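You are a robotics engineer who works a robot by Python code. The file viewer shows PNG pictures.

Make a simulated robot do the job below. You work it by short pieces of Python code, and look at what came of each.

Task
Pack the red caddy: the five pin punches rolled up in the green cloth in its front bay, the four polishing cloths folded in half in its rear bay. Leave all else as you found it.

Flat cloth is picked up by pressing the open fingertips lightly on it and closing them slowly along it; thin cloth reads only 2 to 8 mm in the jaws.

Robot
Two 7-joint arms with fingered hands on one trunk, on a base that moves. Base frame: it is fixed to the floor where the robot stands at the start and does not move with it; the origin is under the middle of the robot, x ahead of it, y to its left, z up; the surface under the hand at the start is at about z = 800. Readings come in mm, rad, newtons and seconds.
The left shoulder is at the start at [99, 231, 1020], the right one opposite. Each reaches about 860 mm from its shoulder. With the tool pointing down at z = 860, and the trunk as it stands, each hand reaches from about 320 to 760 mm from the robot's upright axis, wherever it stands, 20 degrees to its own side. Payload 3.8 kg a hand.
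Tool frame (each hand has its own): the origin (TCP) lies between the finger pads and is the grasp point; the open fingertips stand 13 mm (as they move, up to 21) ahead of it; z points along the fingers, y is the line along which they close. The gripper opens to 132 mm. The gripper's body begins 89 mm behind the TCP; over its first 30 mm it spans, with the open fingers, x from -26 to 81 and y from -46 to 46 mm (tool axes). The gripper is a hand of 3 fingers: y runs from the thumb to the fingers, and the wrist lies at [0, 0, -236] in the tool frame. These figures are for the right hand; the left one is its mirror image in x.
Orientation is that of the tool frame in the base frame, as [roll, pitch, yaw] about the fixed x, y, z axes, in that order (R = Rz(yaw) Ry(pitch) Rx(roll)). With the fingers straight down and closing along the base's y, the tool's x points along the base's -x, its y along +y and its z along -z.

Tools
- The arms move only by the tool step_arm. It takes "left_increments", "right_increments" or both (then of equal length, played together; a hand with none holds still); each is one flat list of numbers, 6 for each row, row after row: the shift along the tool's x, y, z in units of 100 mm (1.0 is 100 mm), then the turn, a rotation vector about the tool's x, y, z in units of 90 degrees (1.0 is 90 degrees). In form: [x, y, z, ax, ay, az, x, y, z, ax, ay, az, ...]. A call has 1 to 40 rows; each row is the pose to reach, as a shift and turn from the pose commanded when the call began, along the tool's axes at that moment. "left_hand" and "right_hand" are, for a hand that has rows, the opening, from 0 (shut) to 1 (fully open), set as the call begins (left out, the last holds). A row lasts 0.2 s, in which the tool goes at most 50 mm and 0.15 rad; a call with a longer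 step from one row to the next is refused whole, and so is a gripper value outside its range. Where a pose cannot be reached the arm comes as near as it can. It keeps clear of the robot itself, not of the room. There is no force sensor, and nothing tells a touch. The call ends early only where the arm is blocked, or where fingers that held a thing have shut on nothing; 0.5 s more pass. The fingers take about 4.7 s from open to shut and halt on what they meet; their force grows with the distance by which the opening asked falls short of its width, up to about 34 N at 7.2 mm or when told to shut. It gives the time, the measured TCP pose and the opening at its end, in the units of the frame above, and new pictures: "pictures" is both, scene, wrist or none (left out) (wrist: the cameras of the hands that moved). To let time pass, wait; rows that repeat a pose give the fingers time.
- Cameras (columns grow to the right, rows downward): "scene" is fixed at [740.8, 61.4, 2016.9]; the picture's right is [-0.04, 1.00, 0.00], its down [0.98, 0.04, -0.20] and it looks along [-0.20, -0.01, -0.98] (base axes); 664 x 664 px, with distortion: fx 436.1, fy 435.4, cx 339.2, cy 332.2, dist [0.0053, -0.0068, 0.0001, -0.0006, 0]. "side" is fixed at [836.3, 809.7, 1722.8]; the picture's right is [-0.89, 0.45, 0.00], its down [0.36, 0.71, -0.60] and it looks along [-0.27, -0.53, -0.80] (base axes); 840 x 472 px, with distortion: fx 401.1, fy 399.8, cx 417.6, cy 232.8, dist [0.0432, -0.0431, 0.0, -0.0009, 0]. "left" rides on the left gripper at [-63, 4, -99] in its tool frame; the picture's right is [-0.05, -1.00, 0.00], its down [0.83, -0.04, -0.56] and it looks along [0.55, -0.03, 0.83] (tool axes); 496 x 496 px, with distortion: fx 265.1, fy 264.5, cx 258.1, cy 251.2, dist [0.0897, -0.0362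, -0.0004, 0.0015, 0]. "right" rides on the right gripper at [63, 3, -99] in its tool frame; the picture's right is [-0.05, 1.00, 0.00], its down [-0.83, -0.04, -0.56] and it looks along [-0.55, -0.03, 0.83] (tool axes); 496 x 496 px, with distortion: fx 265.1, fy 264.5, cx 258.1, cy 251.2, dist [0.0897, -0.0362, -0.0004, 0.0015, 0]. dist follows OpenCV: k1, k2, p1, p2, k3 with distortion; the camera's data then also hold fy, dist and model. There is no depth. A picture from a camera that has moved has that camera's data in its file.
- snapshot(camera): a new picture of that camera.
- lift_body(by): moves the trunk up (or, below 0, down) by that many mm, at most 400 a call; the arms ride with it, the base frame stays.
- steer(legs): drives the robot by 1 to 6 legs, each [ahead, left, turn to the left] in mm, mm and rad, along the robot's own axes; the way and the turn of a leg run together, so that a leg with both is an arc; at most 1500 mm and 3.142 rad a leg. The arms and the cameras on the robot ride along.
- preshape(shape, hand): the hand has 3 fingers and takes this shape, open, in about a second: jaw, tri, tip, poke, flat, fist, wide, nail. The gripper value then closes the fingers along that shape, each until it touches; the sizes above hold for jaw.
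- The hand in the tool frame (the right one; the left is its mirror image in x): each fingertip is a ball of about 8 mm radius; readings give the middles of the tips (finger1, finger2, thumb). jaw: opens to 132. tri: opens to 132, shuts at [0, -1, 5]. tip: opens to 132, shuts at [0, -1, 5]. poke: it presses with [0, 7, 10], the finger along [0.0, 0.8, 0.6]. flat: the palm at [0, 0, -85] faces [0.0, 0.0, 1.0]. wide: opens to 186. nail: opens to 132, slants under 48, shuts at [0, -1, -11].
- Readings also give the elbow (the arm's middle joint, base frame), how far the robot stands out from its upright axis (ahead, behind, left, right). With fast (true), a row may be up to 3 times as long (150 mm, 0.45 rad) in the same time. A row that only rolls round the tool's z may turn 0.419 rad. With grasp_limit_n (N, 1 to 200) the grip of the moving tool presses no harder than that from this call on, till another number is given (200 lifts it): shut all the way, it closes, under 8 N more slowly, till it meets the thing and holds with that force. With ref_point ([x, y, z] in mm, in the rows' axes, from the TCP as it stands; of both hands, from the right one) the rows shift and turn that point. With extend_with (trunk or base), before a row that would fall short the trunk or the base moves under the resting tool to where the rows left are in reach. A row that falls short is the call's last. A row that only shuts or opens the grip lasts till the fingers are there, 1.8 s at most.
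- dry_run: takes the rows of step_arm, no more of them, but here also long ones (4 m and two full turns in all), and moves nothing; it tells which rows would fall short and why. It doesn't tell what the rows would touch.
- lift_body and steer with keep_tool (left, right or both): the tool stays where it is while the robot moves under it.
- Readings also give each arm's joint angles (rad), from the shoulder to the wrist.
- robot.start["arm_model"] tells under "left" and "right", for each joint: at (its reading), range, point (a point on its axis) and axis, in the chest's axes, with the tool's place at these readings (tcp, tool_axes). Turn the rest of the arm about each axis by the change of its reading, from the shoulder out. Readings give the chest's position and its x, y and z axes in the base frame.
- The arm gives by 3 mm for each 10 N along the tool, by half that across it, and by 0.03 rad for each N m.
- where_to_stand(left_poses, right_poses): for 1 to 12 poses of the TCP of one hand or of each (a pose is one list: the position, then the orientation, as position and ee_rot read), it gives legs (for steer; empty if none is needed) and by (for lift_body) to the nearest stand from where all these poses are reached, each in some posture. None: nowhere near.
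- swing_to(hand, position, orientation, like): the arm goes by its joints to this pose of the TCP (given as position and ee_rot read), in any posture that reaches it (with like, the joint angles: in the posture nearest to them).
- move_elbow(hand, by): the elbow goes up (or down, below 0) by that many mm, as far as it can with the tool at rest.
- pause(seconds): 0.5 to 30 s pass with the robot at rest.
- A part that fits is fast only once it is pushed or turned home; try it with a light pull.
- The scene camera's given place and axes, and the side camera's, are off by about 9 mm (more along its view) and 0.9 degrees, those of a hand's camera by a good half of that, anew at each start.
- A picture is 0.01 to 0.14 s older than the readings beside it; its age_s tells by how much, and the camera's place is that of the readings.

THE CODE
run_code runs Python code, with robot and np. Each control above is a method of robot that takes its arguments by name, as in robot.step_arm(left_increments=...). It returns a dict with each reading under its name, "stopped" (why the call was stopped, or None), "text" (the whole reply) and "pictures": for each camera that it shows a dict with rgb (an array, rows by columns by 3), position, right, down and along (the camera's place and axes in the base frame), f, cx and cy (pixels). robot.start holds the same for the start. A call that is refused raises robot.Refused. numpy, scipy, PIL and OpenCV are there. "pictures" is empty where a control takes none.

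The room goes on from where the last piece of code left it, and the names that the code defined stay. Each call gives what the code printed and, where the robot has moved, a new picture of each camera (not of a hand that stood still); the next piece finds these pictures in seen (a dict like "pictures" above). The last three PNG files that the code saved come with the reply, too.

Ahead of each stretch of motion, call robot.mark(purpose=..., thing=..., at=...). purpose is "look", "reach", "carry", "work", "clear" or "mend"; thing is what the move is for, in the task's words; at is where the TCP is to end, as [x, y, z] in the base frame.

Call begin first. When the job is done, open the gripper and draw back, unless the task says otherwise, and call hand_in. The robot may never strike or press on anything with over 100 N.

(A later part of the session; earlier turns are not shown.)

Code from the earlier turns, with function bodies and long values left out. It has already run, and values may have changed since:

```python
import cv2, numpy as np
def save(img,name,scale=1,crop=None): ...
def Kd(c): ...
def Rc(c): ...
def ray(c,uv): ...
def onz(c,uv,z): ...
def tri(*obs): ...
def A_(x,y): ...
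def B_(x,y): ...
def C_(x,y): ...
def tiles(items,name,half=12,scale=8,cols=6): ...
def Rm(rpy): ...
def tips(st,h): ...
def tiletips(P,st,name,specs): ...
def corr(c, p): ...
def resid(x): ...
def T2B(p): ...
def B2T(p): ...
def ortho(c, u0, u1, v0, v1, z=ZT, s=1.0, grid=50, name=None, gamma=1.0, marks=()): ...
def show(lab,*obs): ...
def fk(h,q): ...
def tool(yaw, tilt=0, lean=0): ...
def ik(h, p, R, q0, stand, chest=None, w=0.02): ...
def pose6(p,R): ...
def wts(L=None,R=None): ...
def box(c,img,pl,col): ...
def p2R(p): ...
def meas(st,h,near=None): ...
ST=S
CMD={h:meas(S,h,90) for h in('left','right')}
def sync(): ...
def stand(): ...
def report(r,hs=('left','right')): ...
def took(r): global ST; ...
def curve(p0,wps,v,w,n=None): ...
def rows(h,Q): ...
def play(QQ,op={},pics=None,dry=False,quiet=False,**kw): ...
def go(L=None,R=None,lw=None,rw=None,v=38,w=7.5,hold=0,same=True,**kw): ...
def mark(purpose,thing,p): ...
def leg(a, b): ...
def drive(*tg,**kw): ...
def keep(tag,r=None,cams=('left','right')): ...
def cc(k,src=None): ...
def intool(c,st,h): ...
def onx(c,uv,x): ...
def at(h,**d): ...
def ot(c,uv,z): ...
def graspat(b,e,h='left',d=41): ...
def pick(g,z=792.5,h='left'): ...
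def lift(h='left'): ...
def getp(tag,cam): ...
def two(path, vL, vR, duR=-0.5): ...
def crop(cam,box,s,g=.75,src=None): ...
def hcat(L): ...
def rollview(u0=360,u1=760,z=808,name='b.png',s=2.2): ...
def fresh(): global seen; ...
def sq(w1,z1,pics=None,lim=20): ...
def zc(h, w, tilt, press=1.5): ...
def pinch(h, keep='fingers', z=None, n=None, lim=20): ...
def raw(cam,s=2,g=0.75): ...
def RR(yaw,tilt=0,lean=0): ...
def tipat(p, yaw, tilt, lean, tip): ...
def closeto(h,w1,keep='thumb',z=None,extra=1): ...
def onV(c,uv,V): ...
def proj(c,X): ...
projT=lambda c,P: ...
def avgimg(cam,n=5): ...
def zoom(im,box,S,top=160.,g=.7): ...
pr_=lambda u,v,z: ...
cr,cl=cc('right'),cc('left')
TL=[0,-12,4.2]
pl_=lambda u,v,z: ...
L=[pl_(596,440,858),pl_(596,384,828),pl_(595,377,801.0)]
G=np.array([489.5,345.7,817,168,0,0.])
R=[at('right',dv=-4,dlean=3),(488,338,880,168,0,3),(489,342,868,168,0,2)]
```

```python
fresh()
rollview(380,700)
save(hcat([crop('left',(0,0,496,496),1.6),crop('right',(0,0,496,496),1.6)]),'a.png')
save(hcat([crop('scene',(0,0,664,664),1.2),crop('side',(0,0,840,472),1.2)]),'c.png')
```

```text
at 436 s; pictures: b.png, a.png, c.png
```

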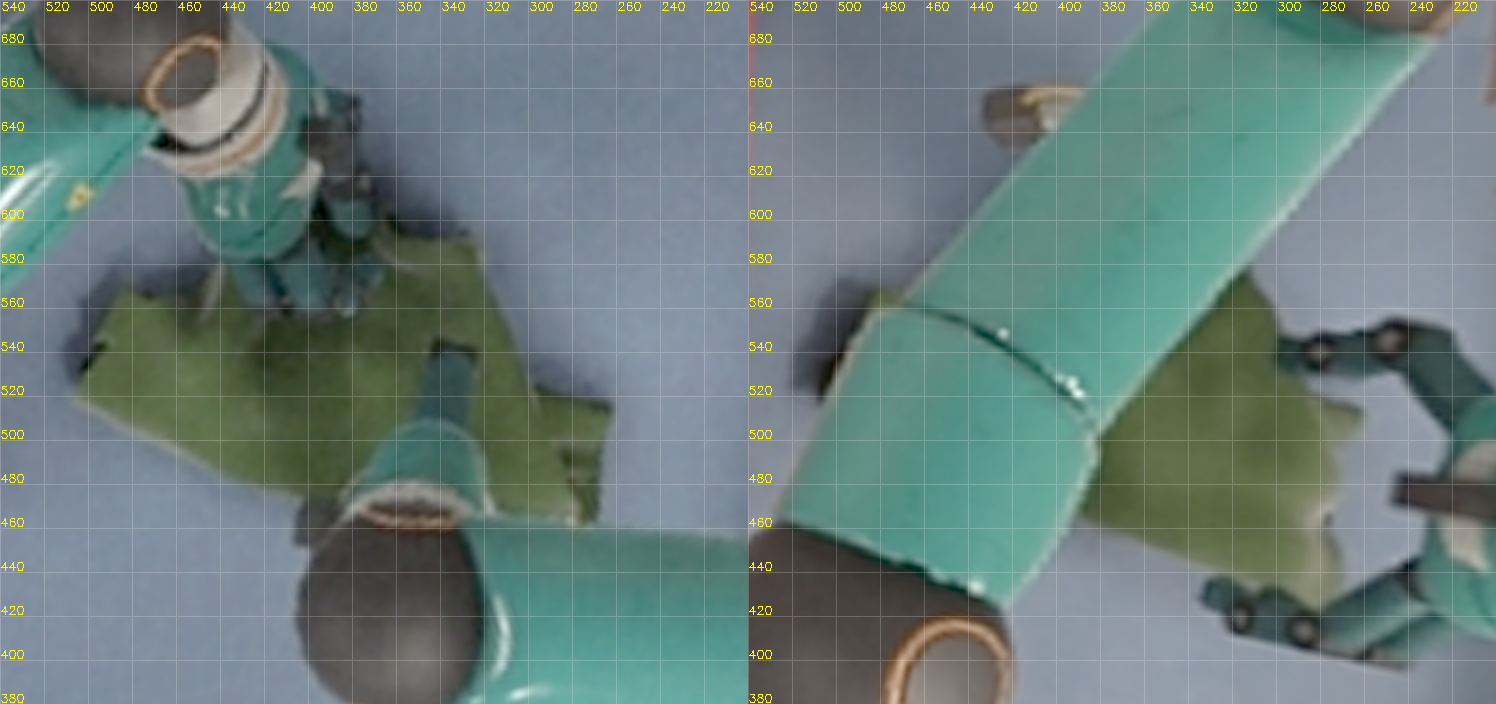

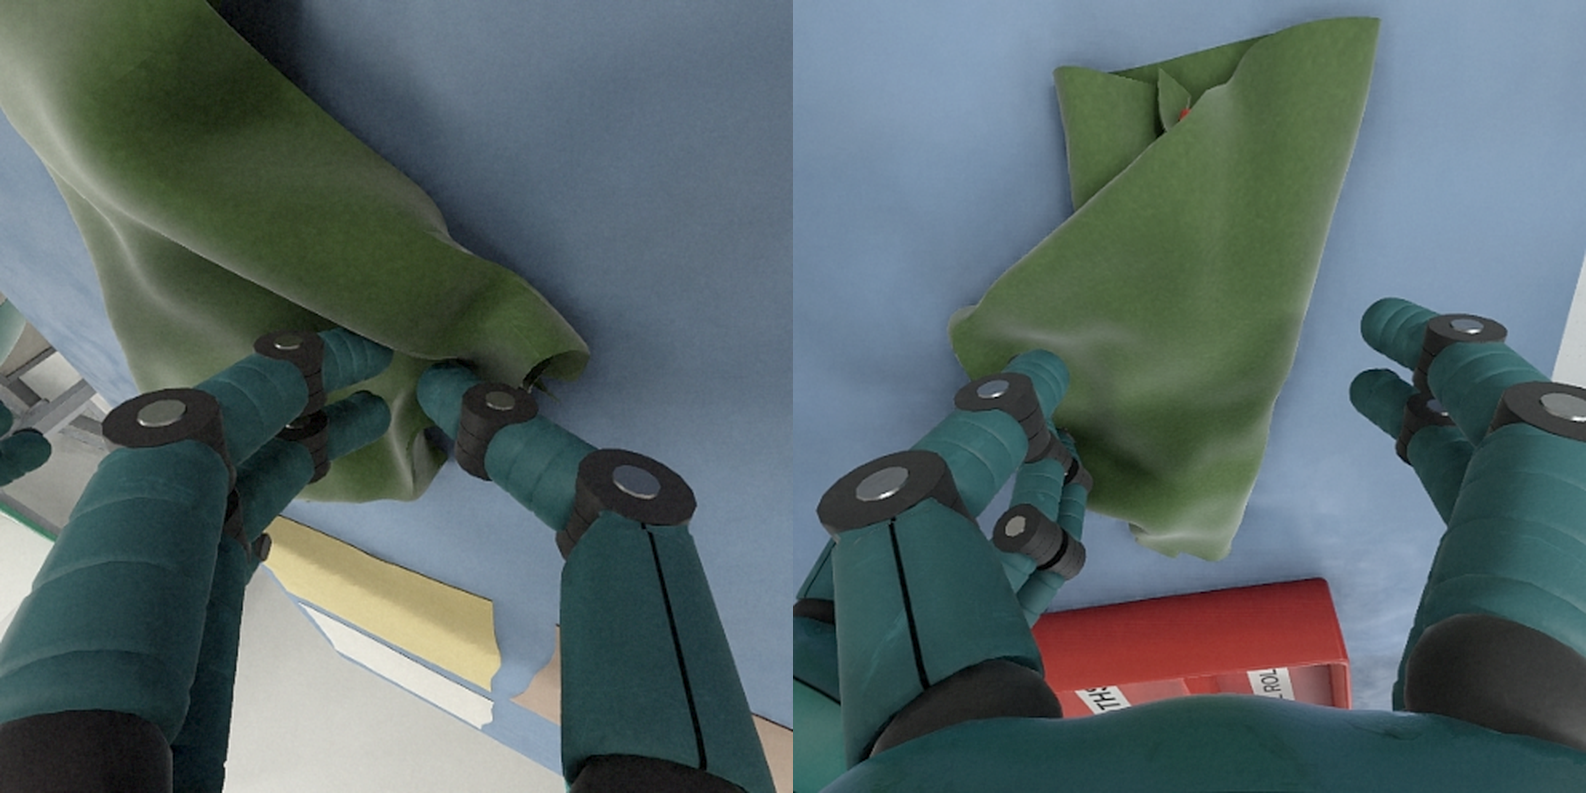

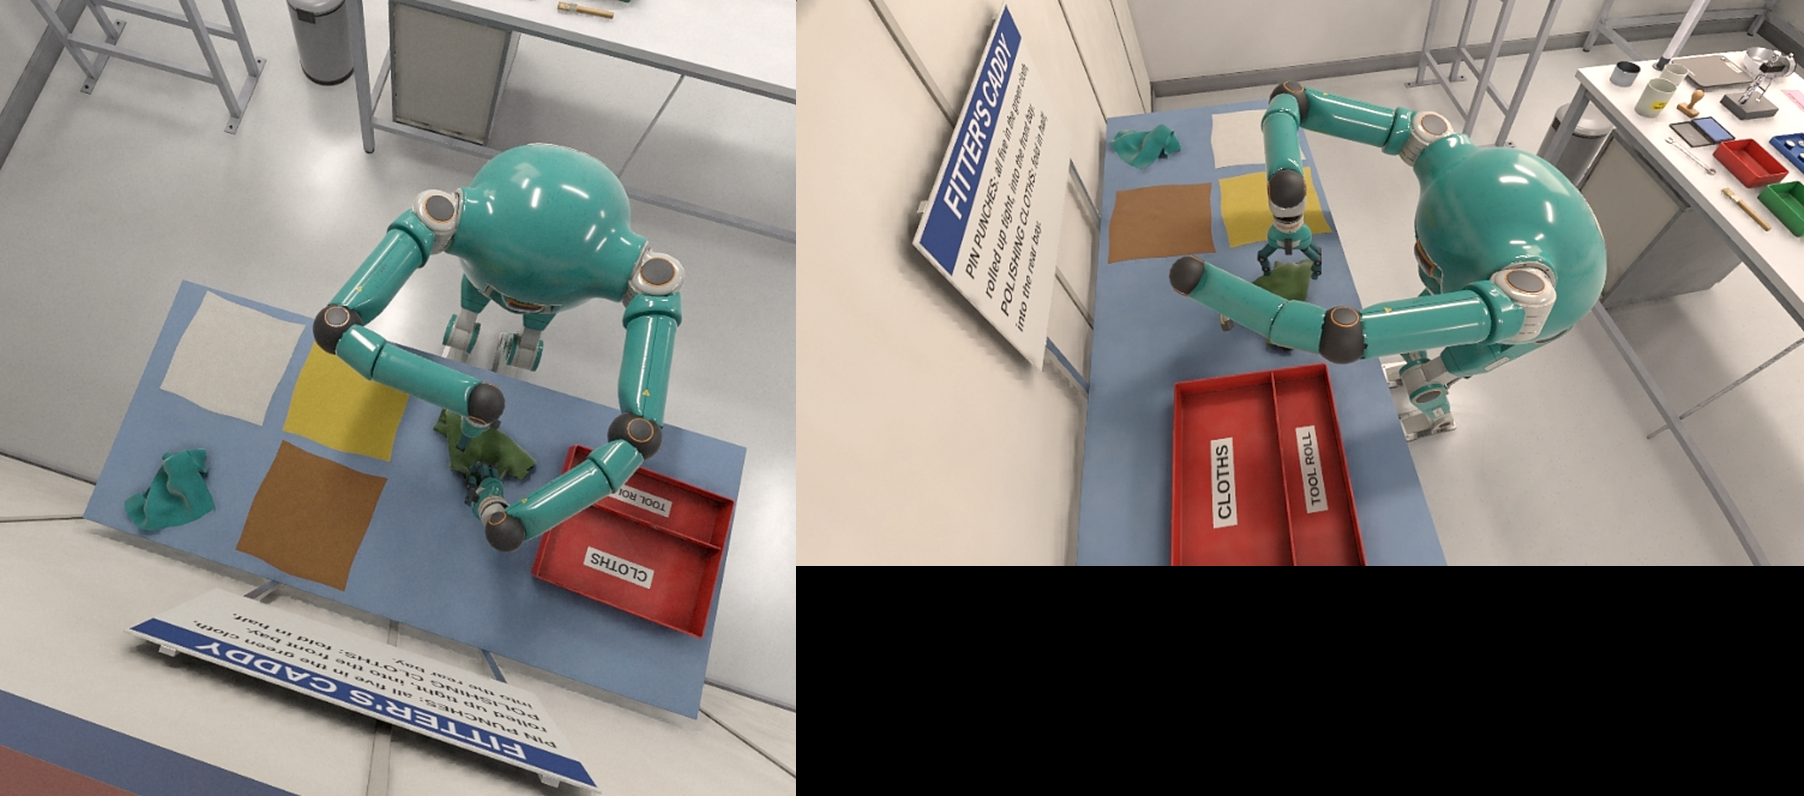

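```python
G=np.array([489.5,345.7,817,168,0,0])
y=np.array([np.cos(np.radians(168)),np.sin(np.radians(168))])
mk=[G[:2],G[:2]+y*43.5,G[:2]-y*43.5]
a=ortho(cc('right'),390,660,230,540,z=808,s=2.6,grid=20,gamma=.8,marks=mk)
b=ortho(cc('scene'),390,660,230,540,z=808,s=2.6,grid=20,gamma=.6,marks=mk)
save(hcat([a,b]),'a.png')
print(ST['text'][:1500])
print(TL, [k for k in ST.keys()])
```

```text
time: 435.6
left_position: [665.7, 208.2, 817.8]
left_ee_rot: [2.717, -0.293, -1.897]
left_width: 8.7
left_shape: jaw
left_fingertips: [[-12.3, 12.4, 4.2], [11.6, 12.4, 4.8], [0.1, -11.6, 4.0]]
left_joint angles: [2.197, 0.63, -1.522, 0.925, -0.883, 1.649, 0.648]
left_elbow: [600.7, 477.2, 1038.9]
right_position: [562.9, 197.8, 868.3]
right_ee_rot: [3.136, 0.039, -2.055]
right_width: 87.1
right_shape: jaw
right_fingertips: [[12.3, 52.2, 6.6], [-12.6, 51.8, 5.2], [-0.4, -53.8, 4.3]]
right_joint angles: [2.265, 0.897, -1.307, 1.847, 1.82, -1.576, -1.47]
right_elbow: [422.9, -75.9, 1083.8]
left joints allow a turn about the tool's z of: [3.665, -2.793]
right joints allow a turn about the tool's z of: [4.712, -1.571]
trunk travel left (down, up): [-298.0, 183.0]
robot x, y, heading: [123.0, 348.7, -0.275]
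stands out: [720.0, 290.0, 330.0, 380.0]
chest position: [177.3, 334.6, 1001.0]
chest axes: [[0.8112, -0.2285, -0.5383], [0.2711, 0.9625, 0.0], [0.5181, -0.1459, 0.8428]]
[0, -12, 4.2] ['stopped', 'text', 'time', 'left_position', 'left_ee_rot', 'left_width', 'left_shape', 'left_fingertips', 'left_joint angles', 'left_elbow', 'right_position', 'right_ee_rot', 'right_width', 'right_shape', 'right_fingertips', 'right_joint angles', 'right_elbow', "left joints allow a turn about the tool's z of", "right joints allow a turn about the tool's z of", 'trunk travel left (down, up)', 'robot x, y, heading', 'stands out', 'chest position', 'chest axes', 'pictures']
at 436 s; pictures: a.png
```

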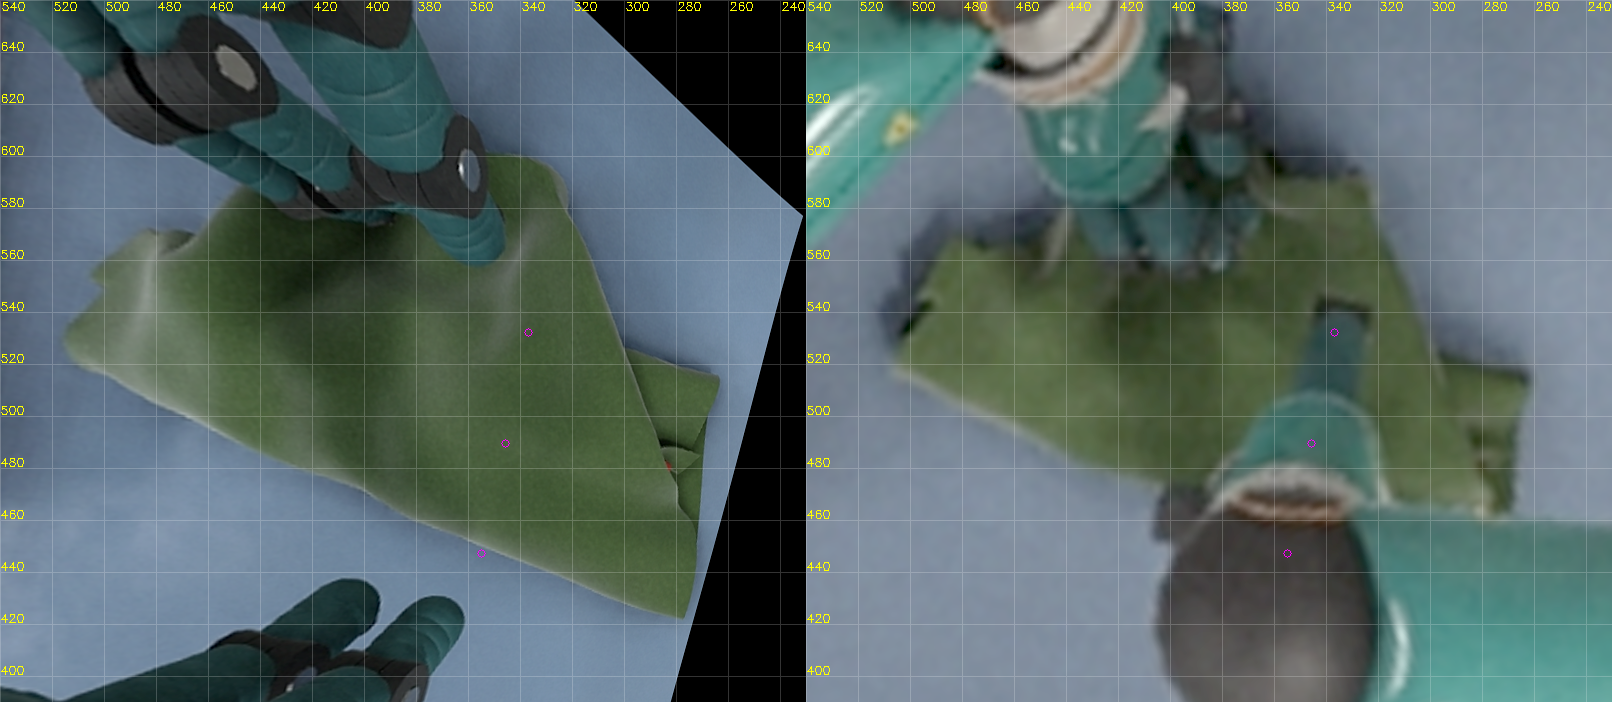

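```python
mark('reach','green cloth with the pin punches',G)
go(L=[pl_(602,375.5,801.)],R=[G],v=14)
mark('work','green cloth with the pin punches',G)
play({'right':closeto('right',64,keep=None,extra=1)},{'right':64},grasp_limit_n=16)
fresh()
save(hcat([crop('left',(0,0,496,496),1.6),crop('right',(0,0,496,496),1.6)]),'a.png')
rollview(380,700)
```

```text
t 437.2 stopped None
  left [591.4 378.9 818.  170.1  26.  -13.9] off [-1.5  0.3  0.6  0.1 -0.   0.1] w 7.8 tips [[-12.3, 12.4, 4.2], [11.6, 12.4, 4.8], [0.1, -11.6, 4.0]]
  right [489.9 346.  817.5 167.8  -0.3  -0.1] off [ 0.4  0.3  0.5 -0.2 -0.3 -0.1] w 87.4 tips [[12.3, 52.2, 6.6], [-12.6, 51.8, 5.2], [-0.4, -53.8, 4.3]]
t 439.5 stopped None
  right [490.3 346.1 820.1 167.8  -0.4   0.1] off [ 0.8  0.4  3.1 -0.2 -0.4  0.1] w 62.9 tips [[12.2, 40.1, 5.3], [-12.0, 38.1, 5.0], [0.7, -40.7, 4.9]]
at 440 s; pictures: scene, right, left, side, a.png, b.png
```

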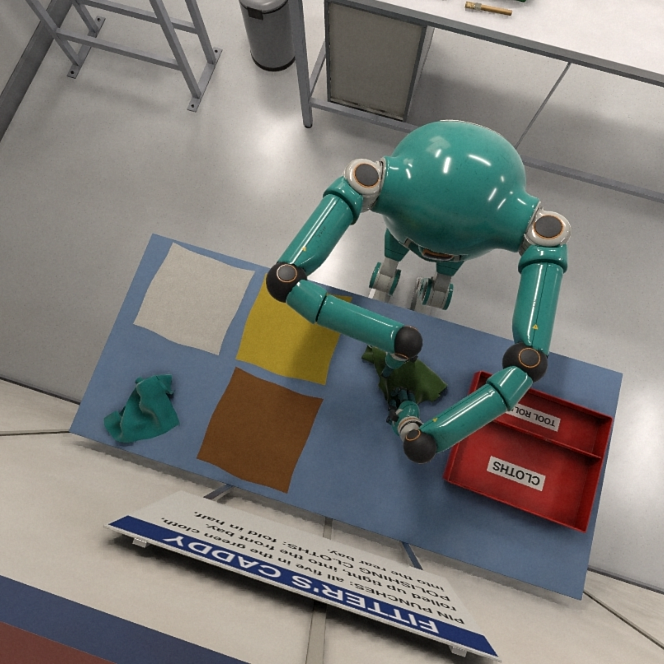

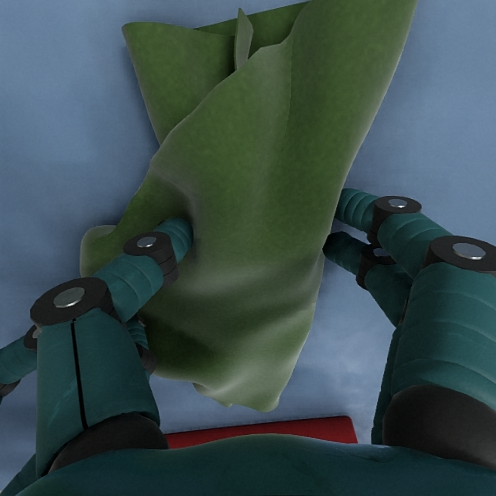

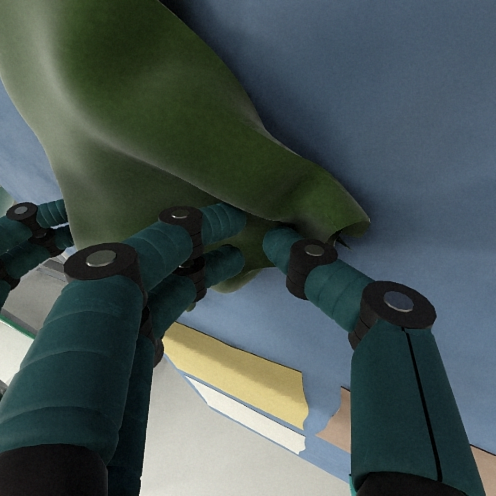

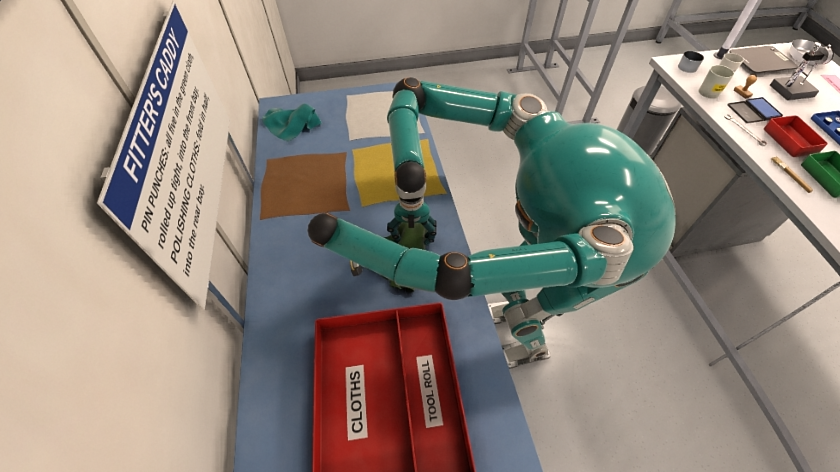

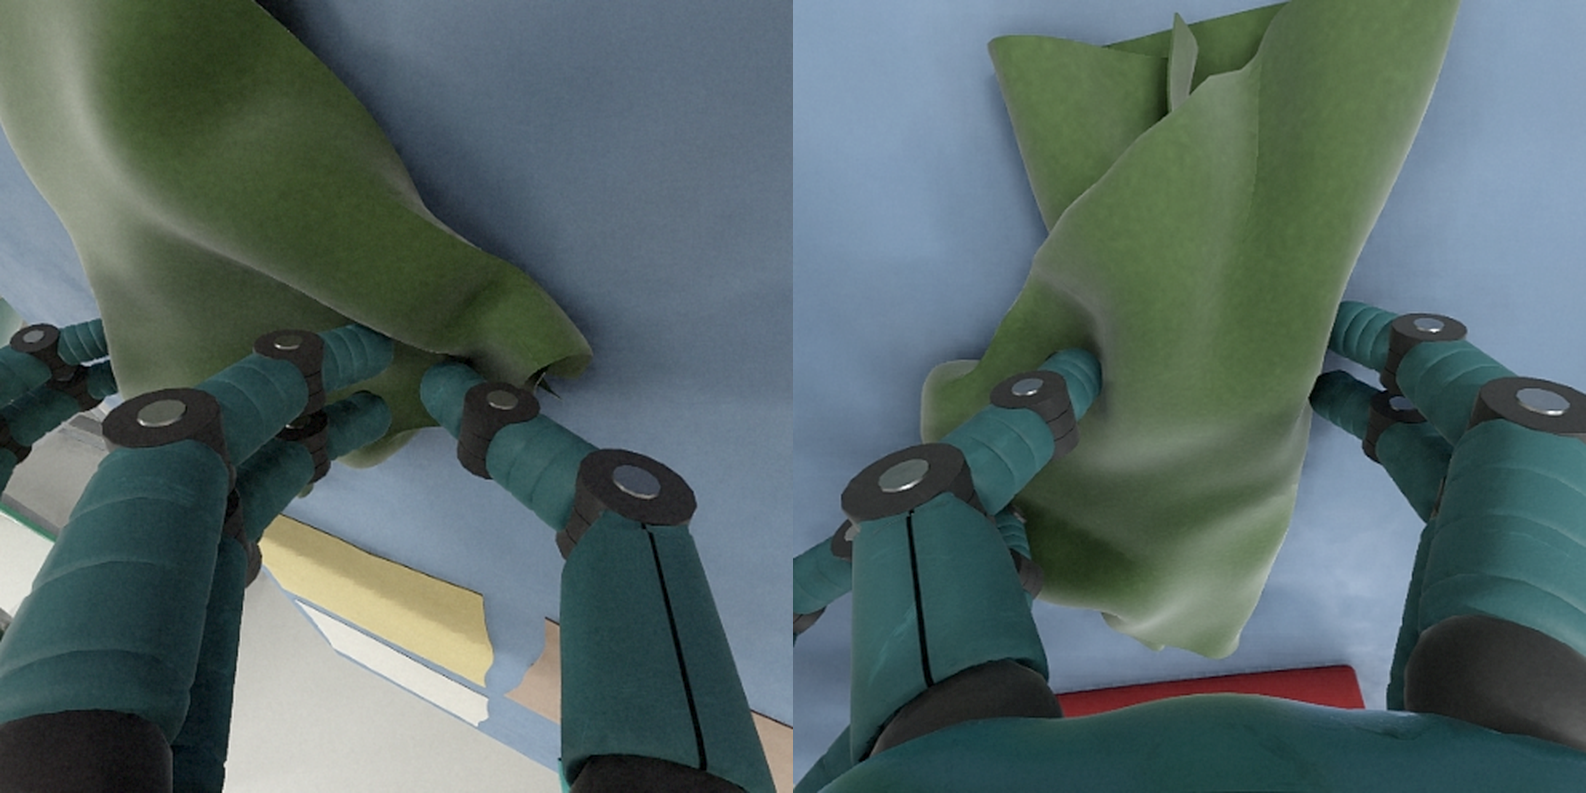

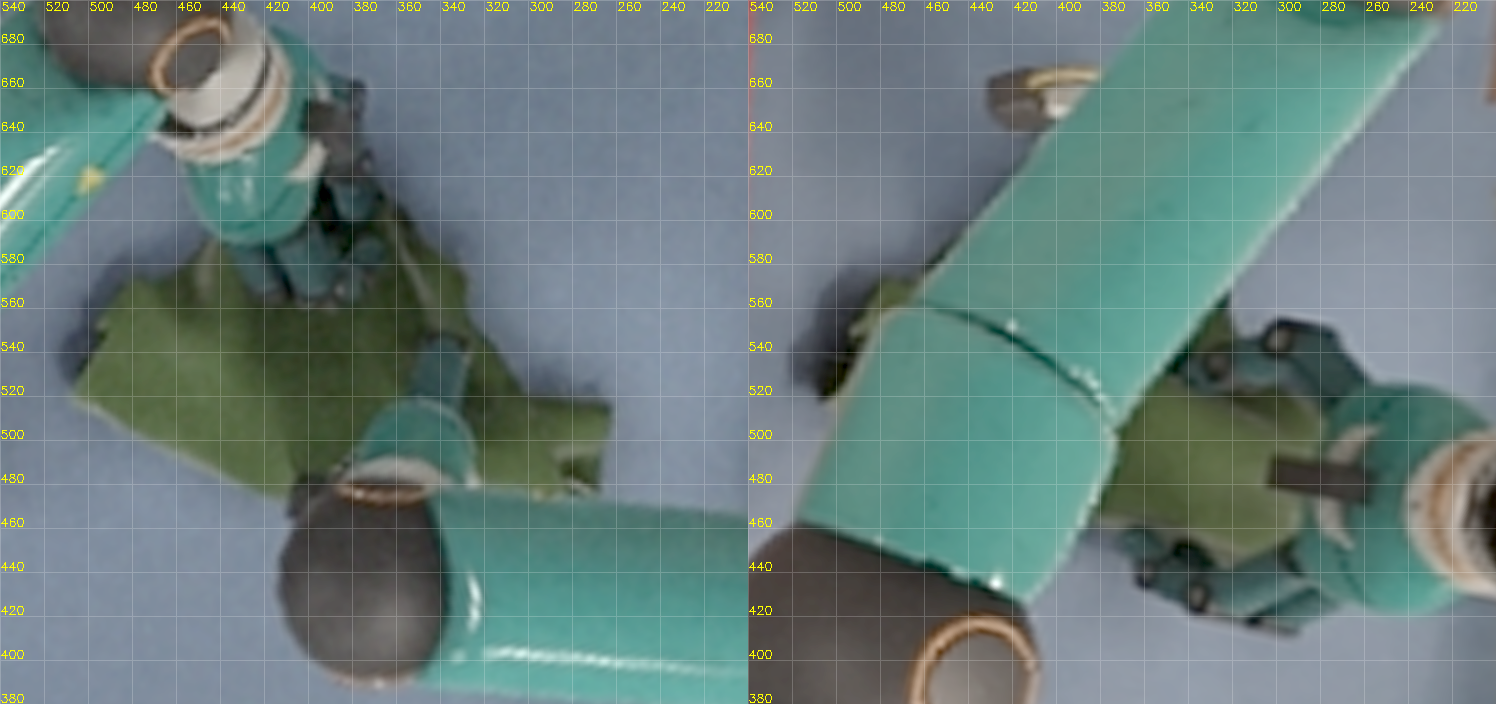

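```python
Lp=[600,520,905,172,8,-25]
mark('clear','green cloth',Lp)
go(L=[at('left',du=3,dv=-3,dz=16),at('left',du=10,dv=10,dz=55),Lp],v=28)
mark('work','green cloth with the pin punches',at('right',z=815))
play({'right':closeto('right',50,keep=None,z=815.,extra=1)},{'right':50},grasp_limit_n=16)
fresh()
save(hcat([crop('left',(0,0,496,496),1.6),crop('right',(0,0,496,496),1.6)]),'a.png')
rollview(380,700)
```

```text
t 442.6 stopped None
  left [598.7 519.9 904.7 172.1   7.9 -24.8] off [-1.3 -0.1 -0.3  0.1 -0.1  0.2] w 8.1 tips [[-12.3, 12.4, 4.2], [11.6, 12.4, 4.8], [0.5, -12.7, 3.6]]
t 443.9 stopped None
  right [489.5 346.4 818.4 168.   -0.4   0.2] off [ 0.   0.7  3.4 -0.  -0.4  0.2] w 51.1 tips [[12.1, 33.2, 4.8], [-12.2, 32.9, 4.4], [0.3, -34.0, 4.3]]
at 445 s; pictures: scene, right, left, side, a.png, b.png
```

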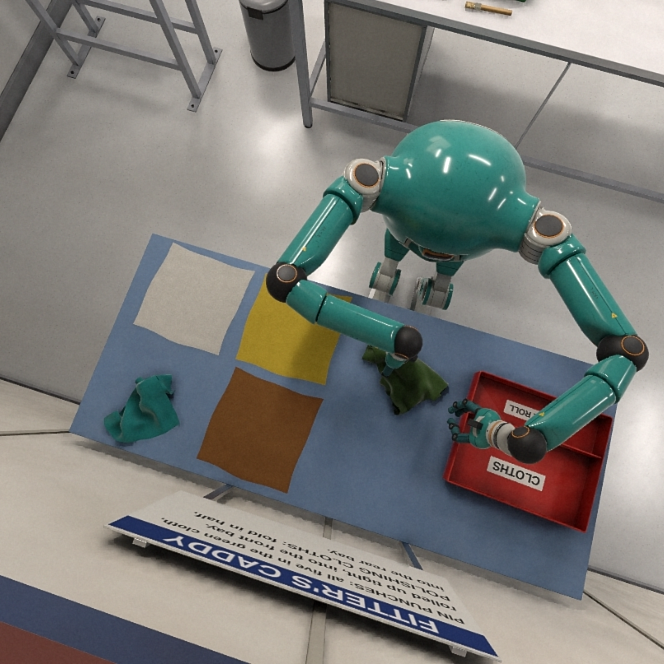

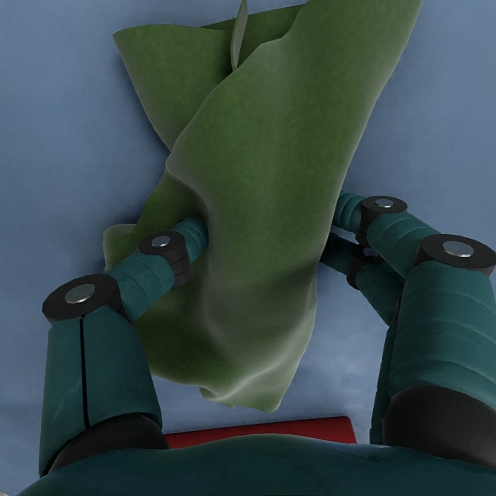

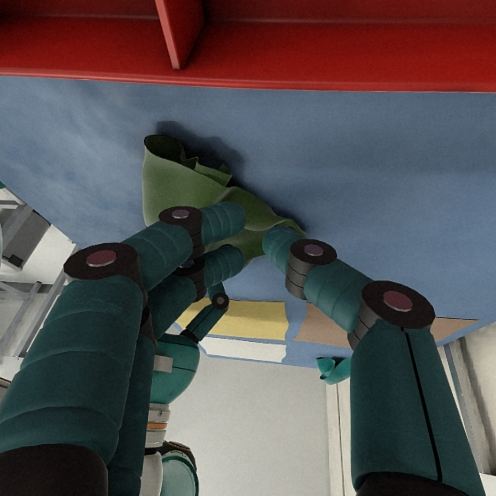

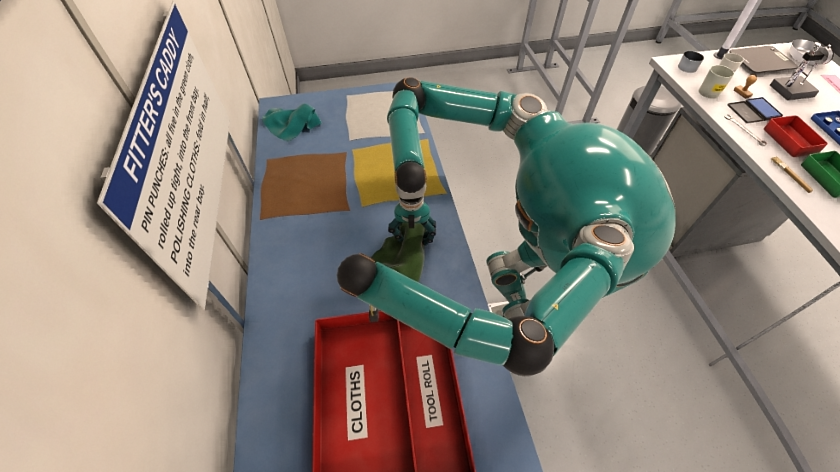

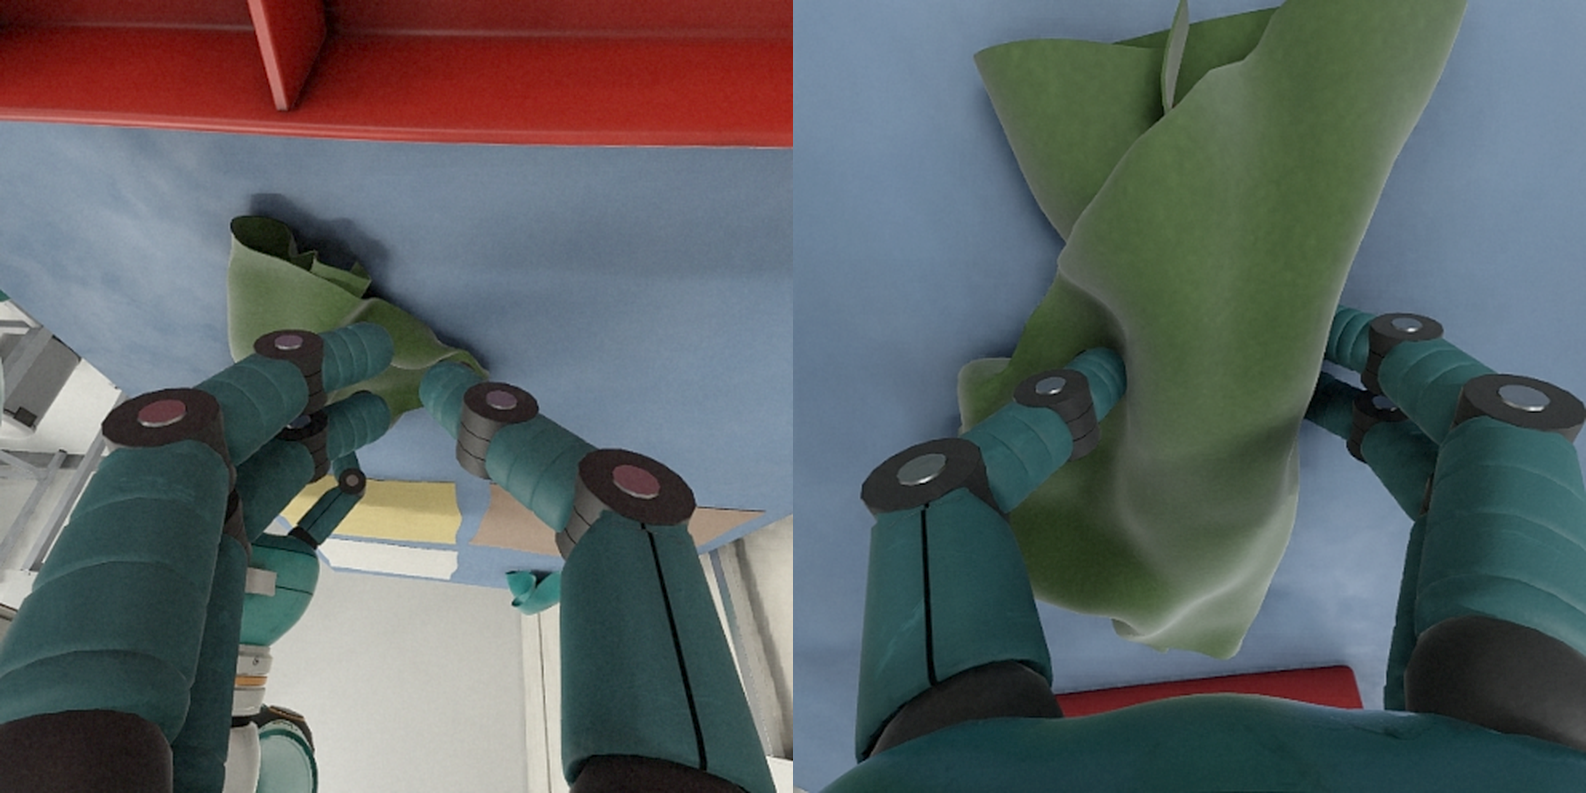

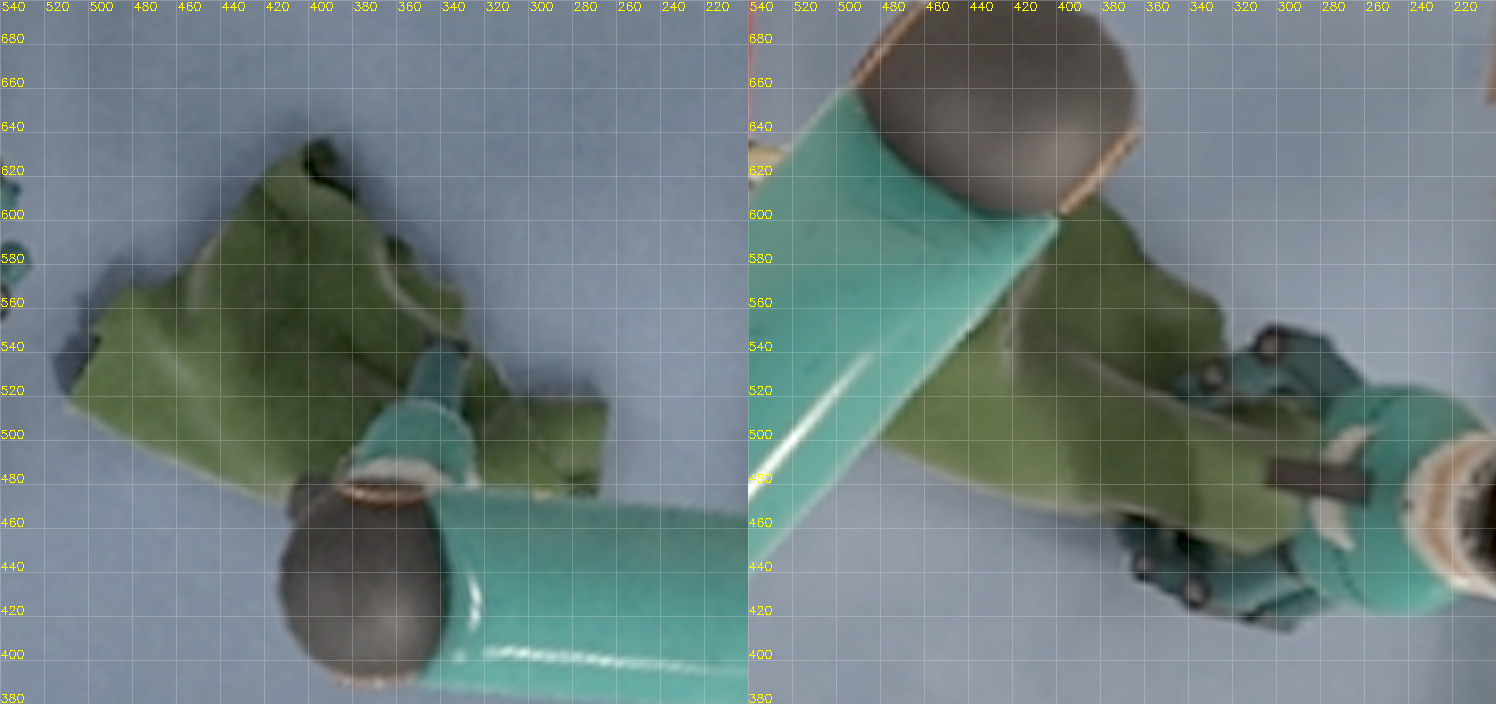

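```python
Q=np.array([at('right',z=816)]*5)
play({'right':Q},{'right':0},grasp_limit_n=34)
fresh()
save(hcat([crop('left',(0,0,496,496),1.6),crop('right',(0,0,496,496),1.6)]),'a.png')
rollview(380,700)
```

```text
t 446.4 stopped None
  right [489.6 346.5 818.6 167.8  -0.4   0.2] off [ 0.1  0.8  2.6 -0.2 -0.4  0.2] w 50.8 tips [[12.1, 33.2, 4.8], [-12.2, 32.9, 4.4], [0.3, -34.0, 4.3]]
at 446 s; pictures: scene, side, a.png, b.png
```

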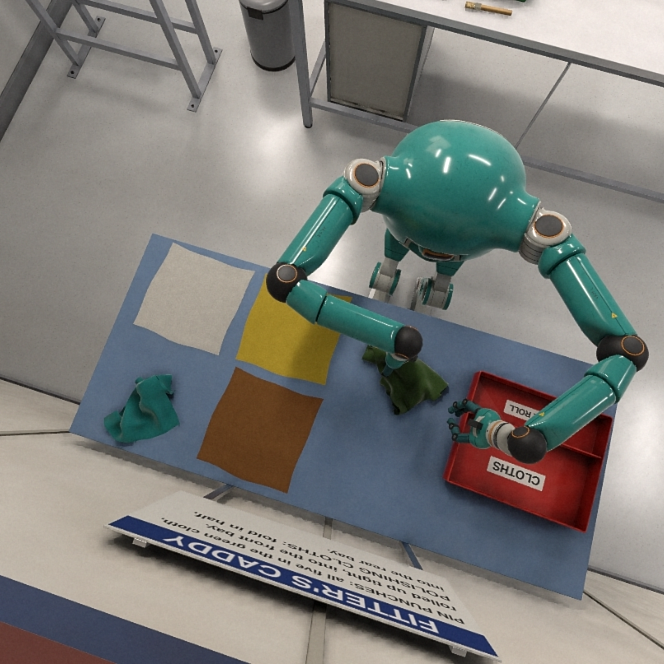

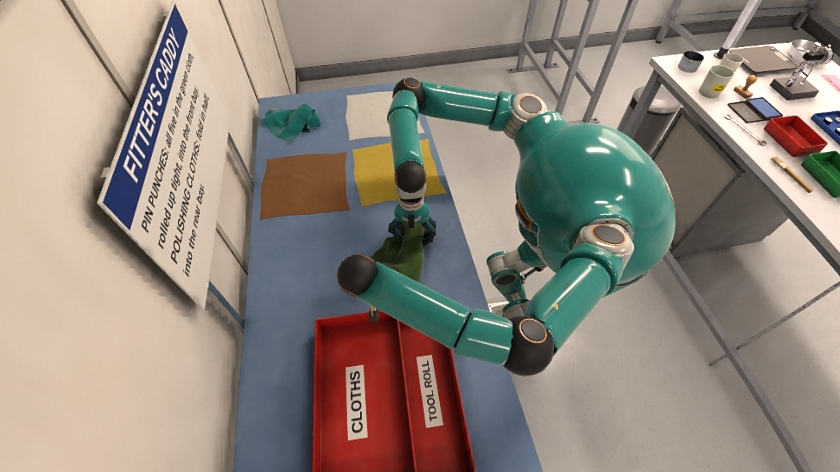

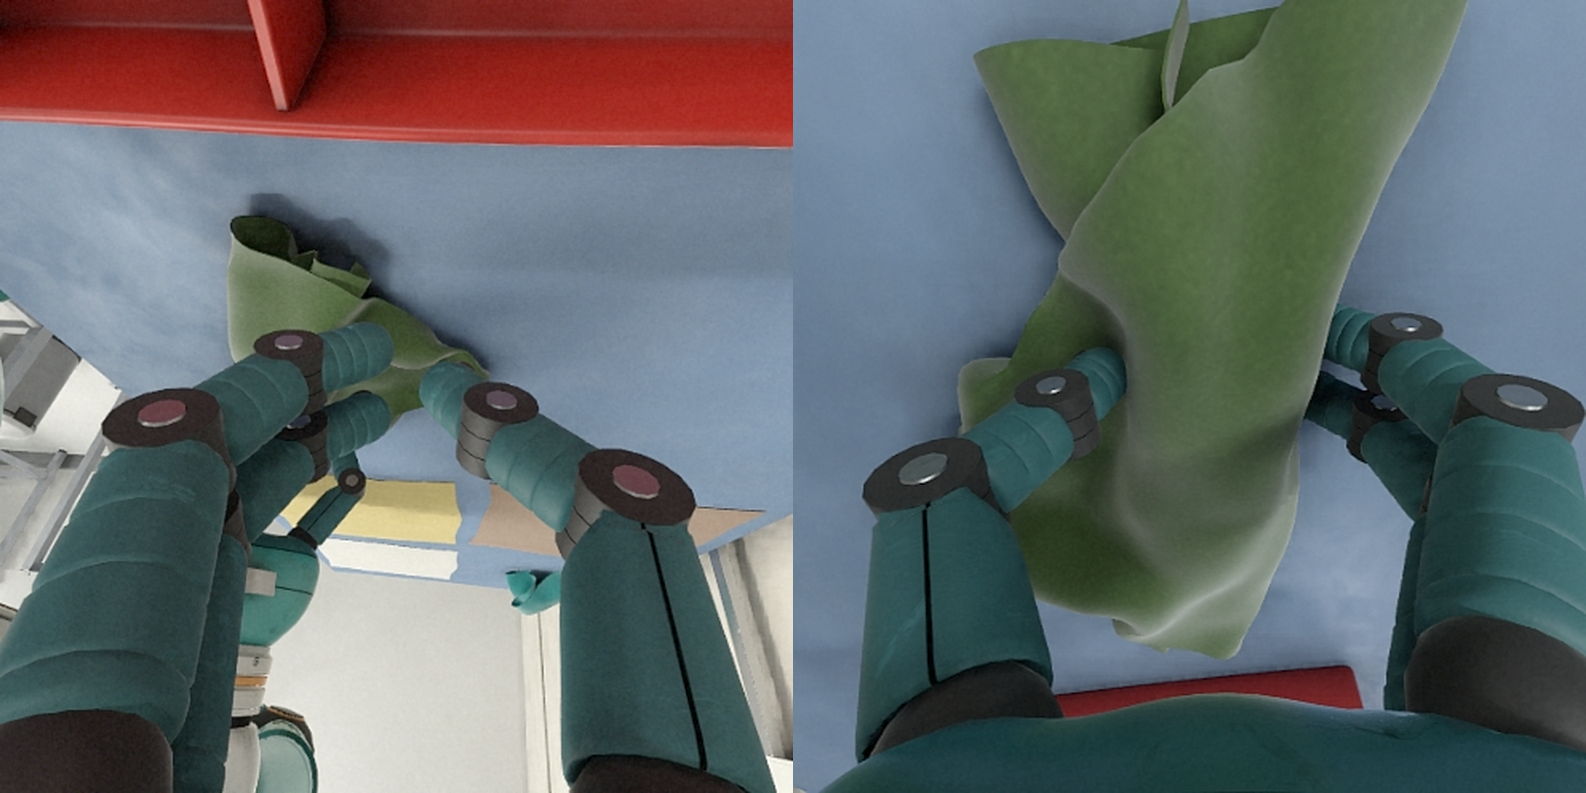

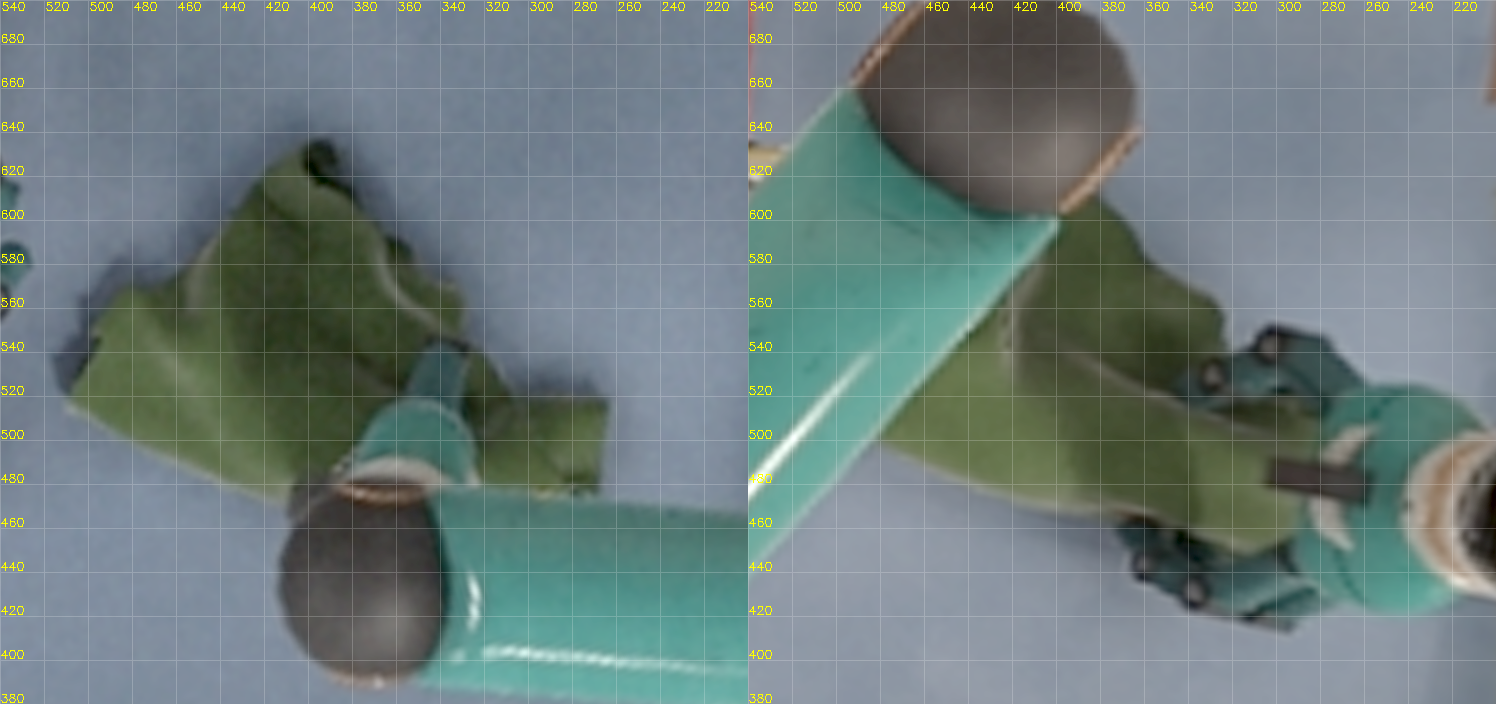

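```python
mark('carry','green cloth with the pin punches',at('right',z=833))
go(R=[at('right',z=833)],v=5,hold=6,grasp_limit_n=34)
fresh()
save(hcat([crop('left',(0,0,496,496),1.6),crop('right',(0,0,496,496),1.6)]),'a.png')
rollview(380,700)
```

```text
t 449.3 stopped None
  right [489.1 346.2 836.4 167.8  -0.2   0.2] off [-0.4  0.5  3.4 -0.2 -0.2  0.2] w 10.5 tips [[12.0, 10.2, 4.0], [-11.8, 10.3, 3.1], [0.1, -6.8, 1.1]]
at 450 s; pictures: scene, right, side, a.png, b.png
```

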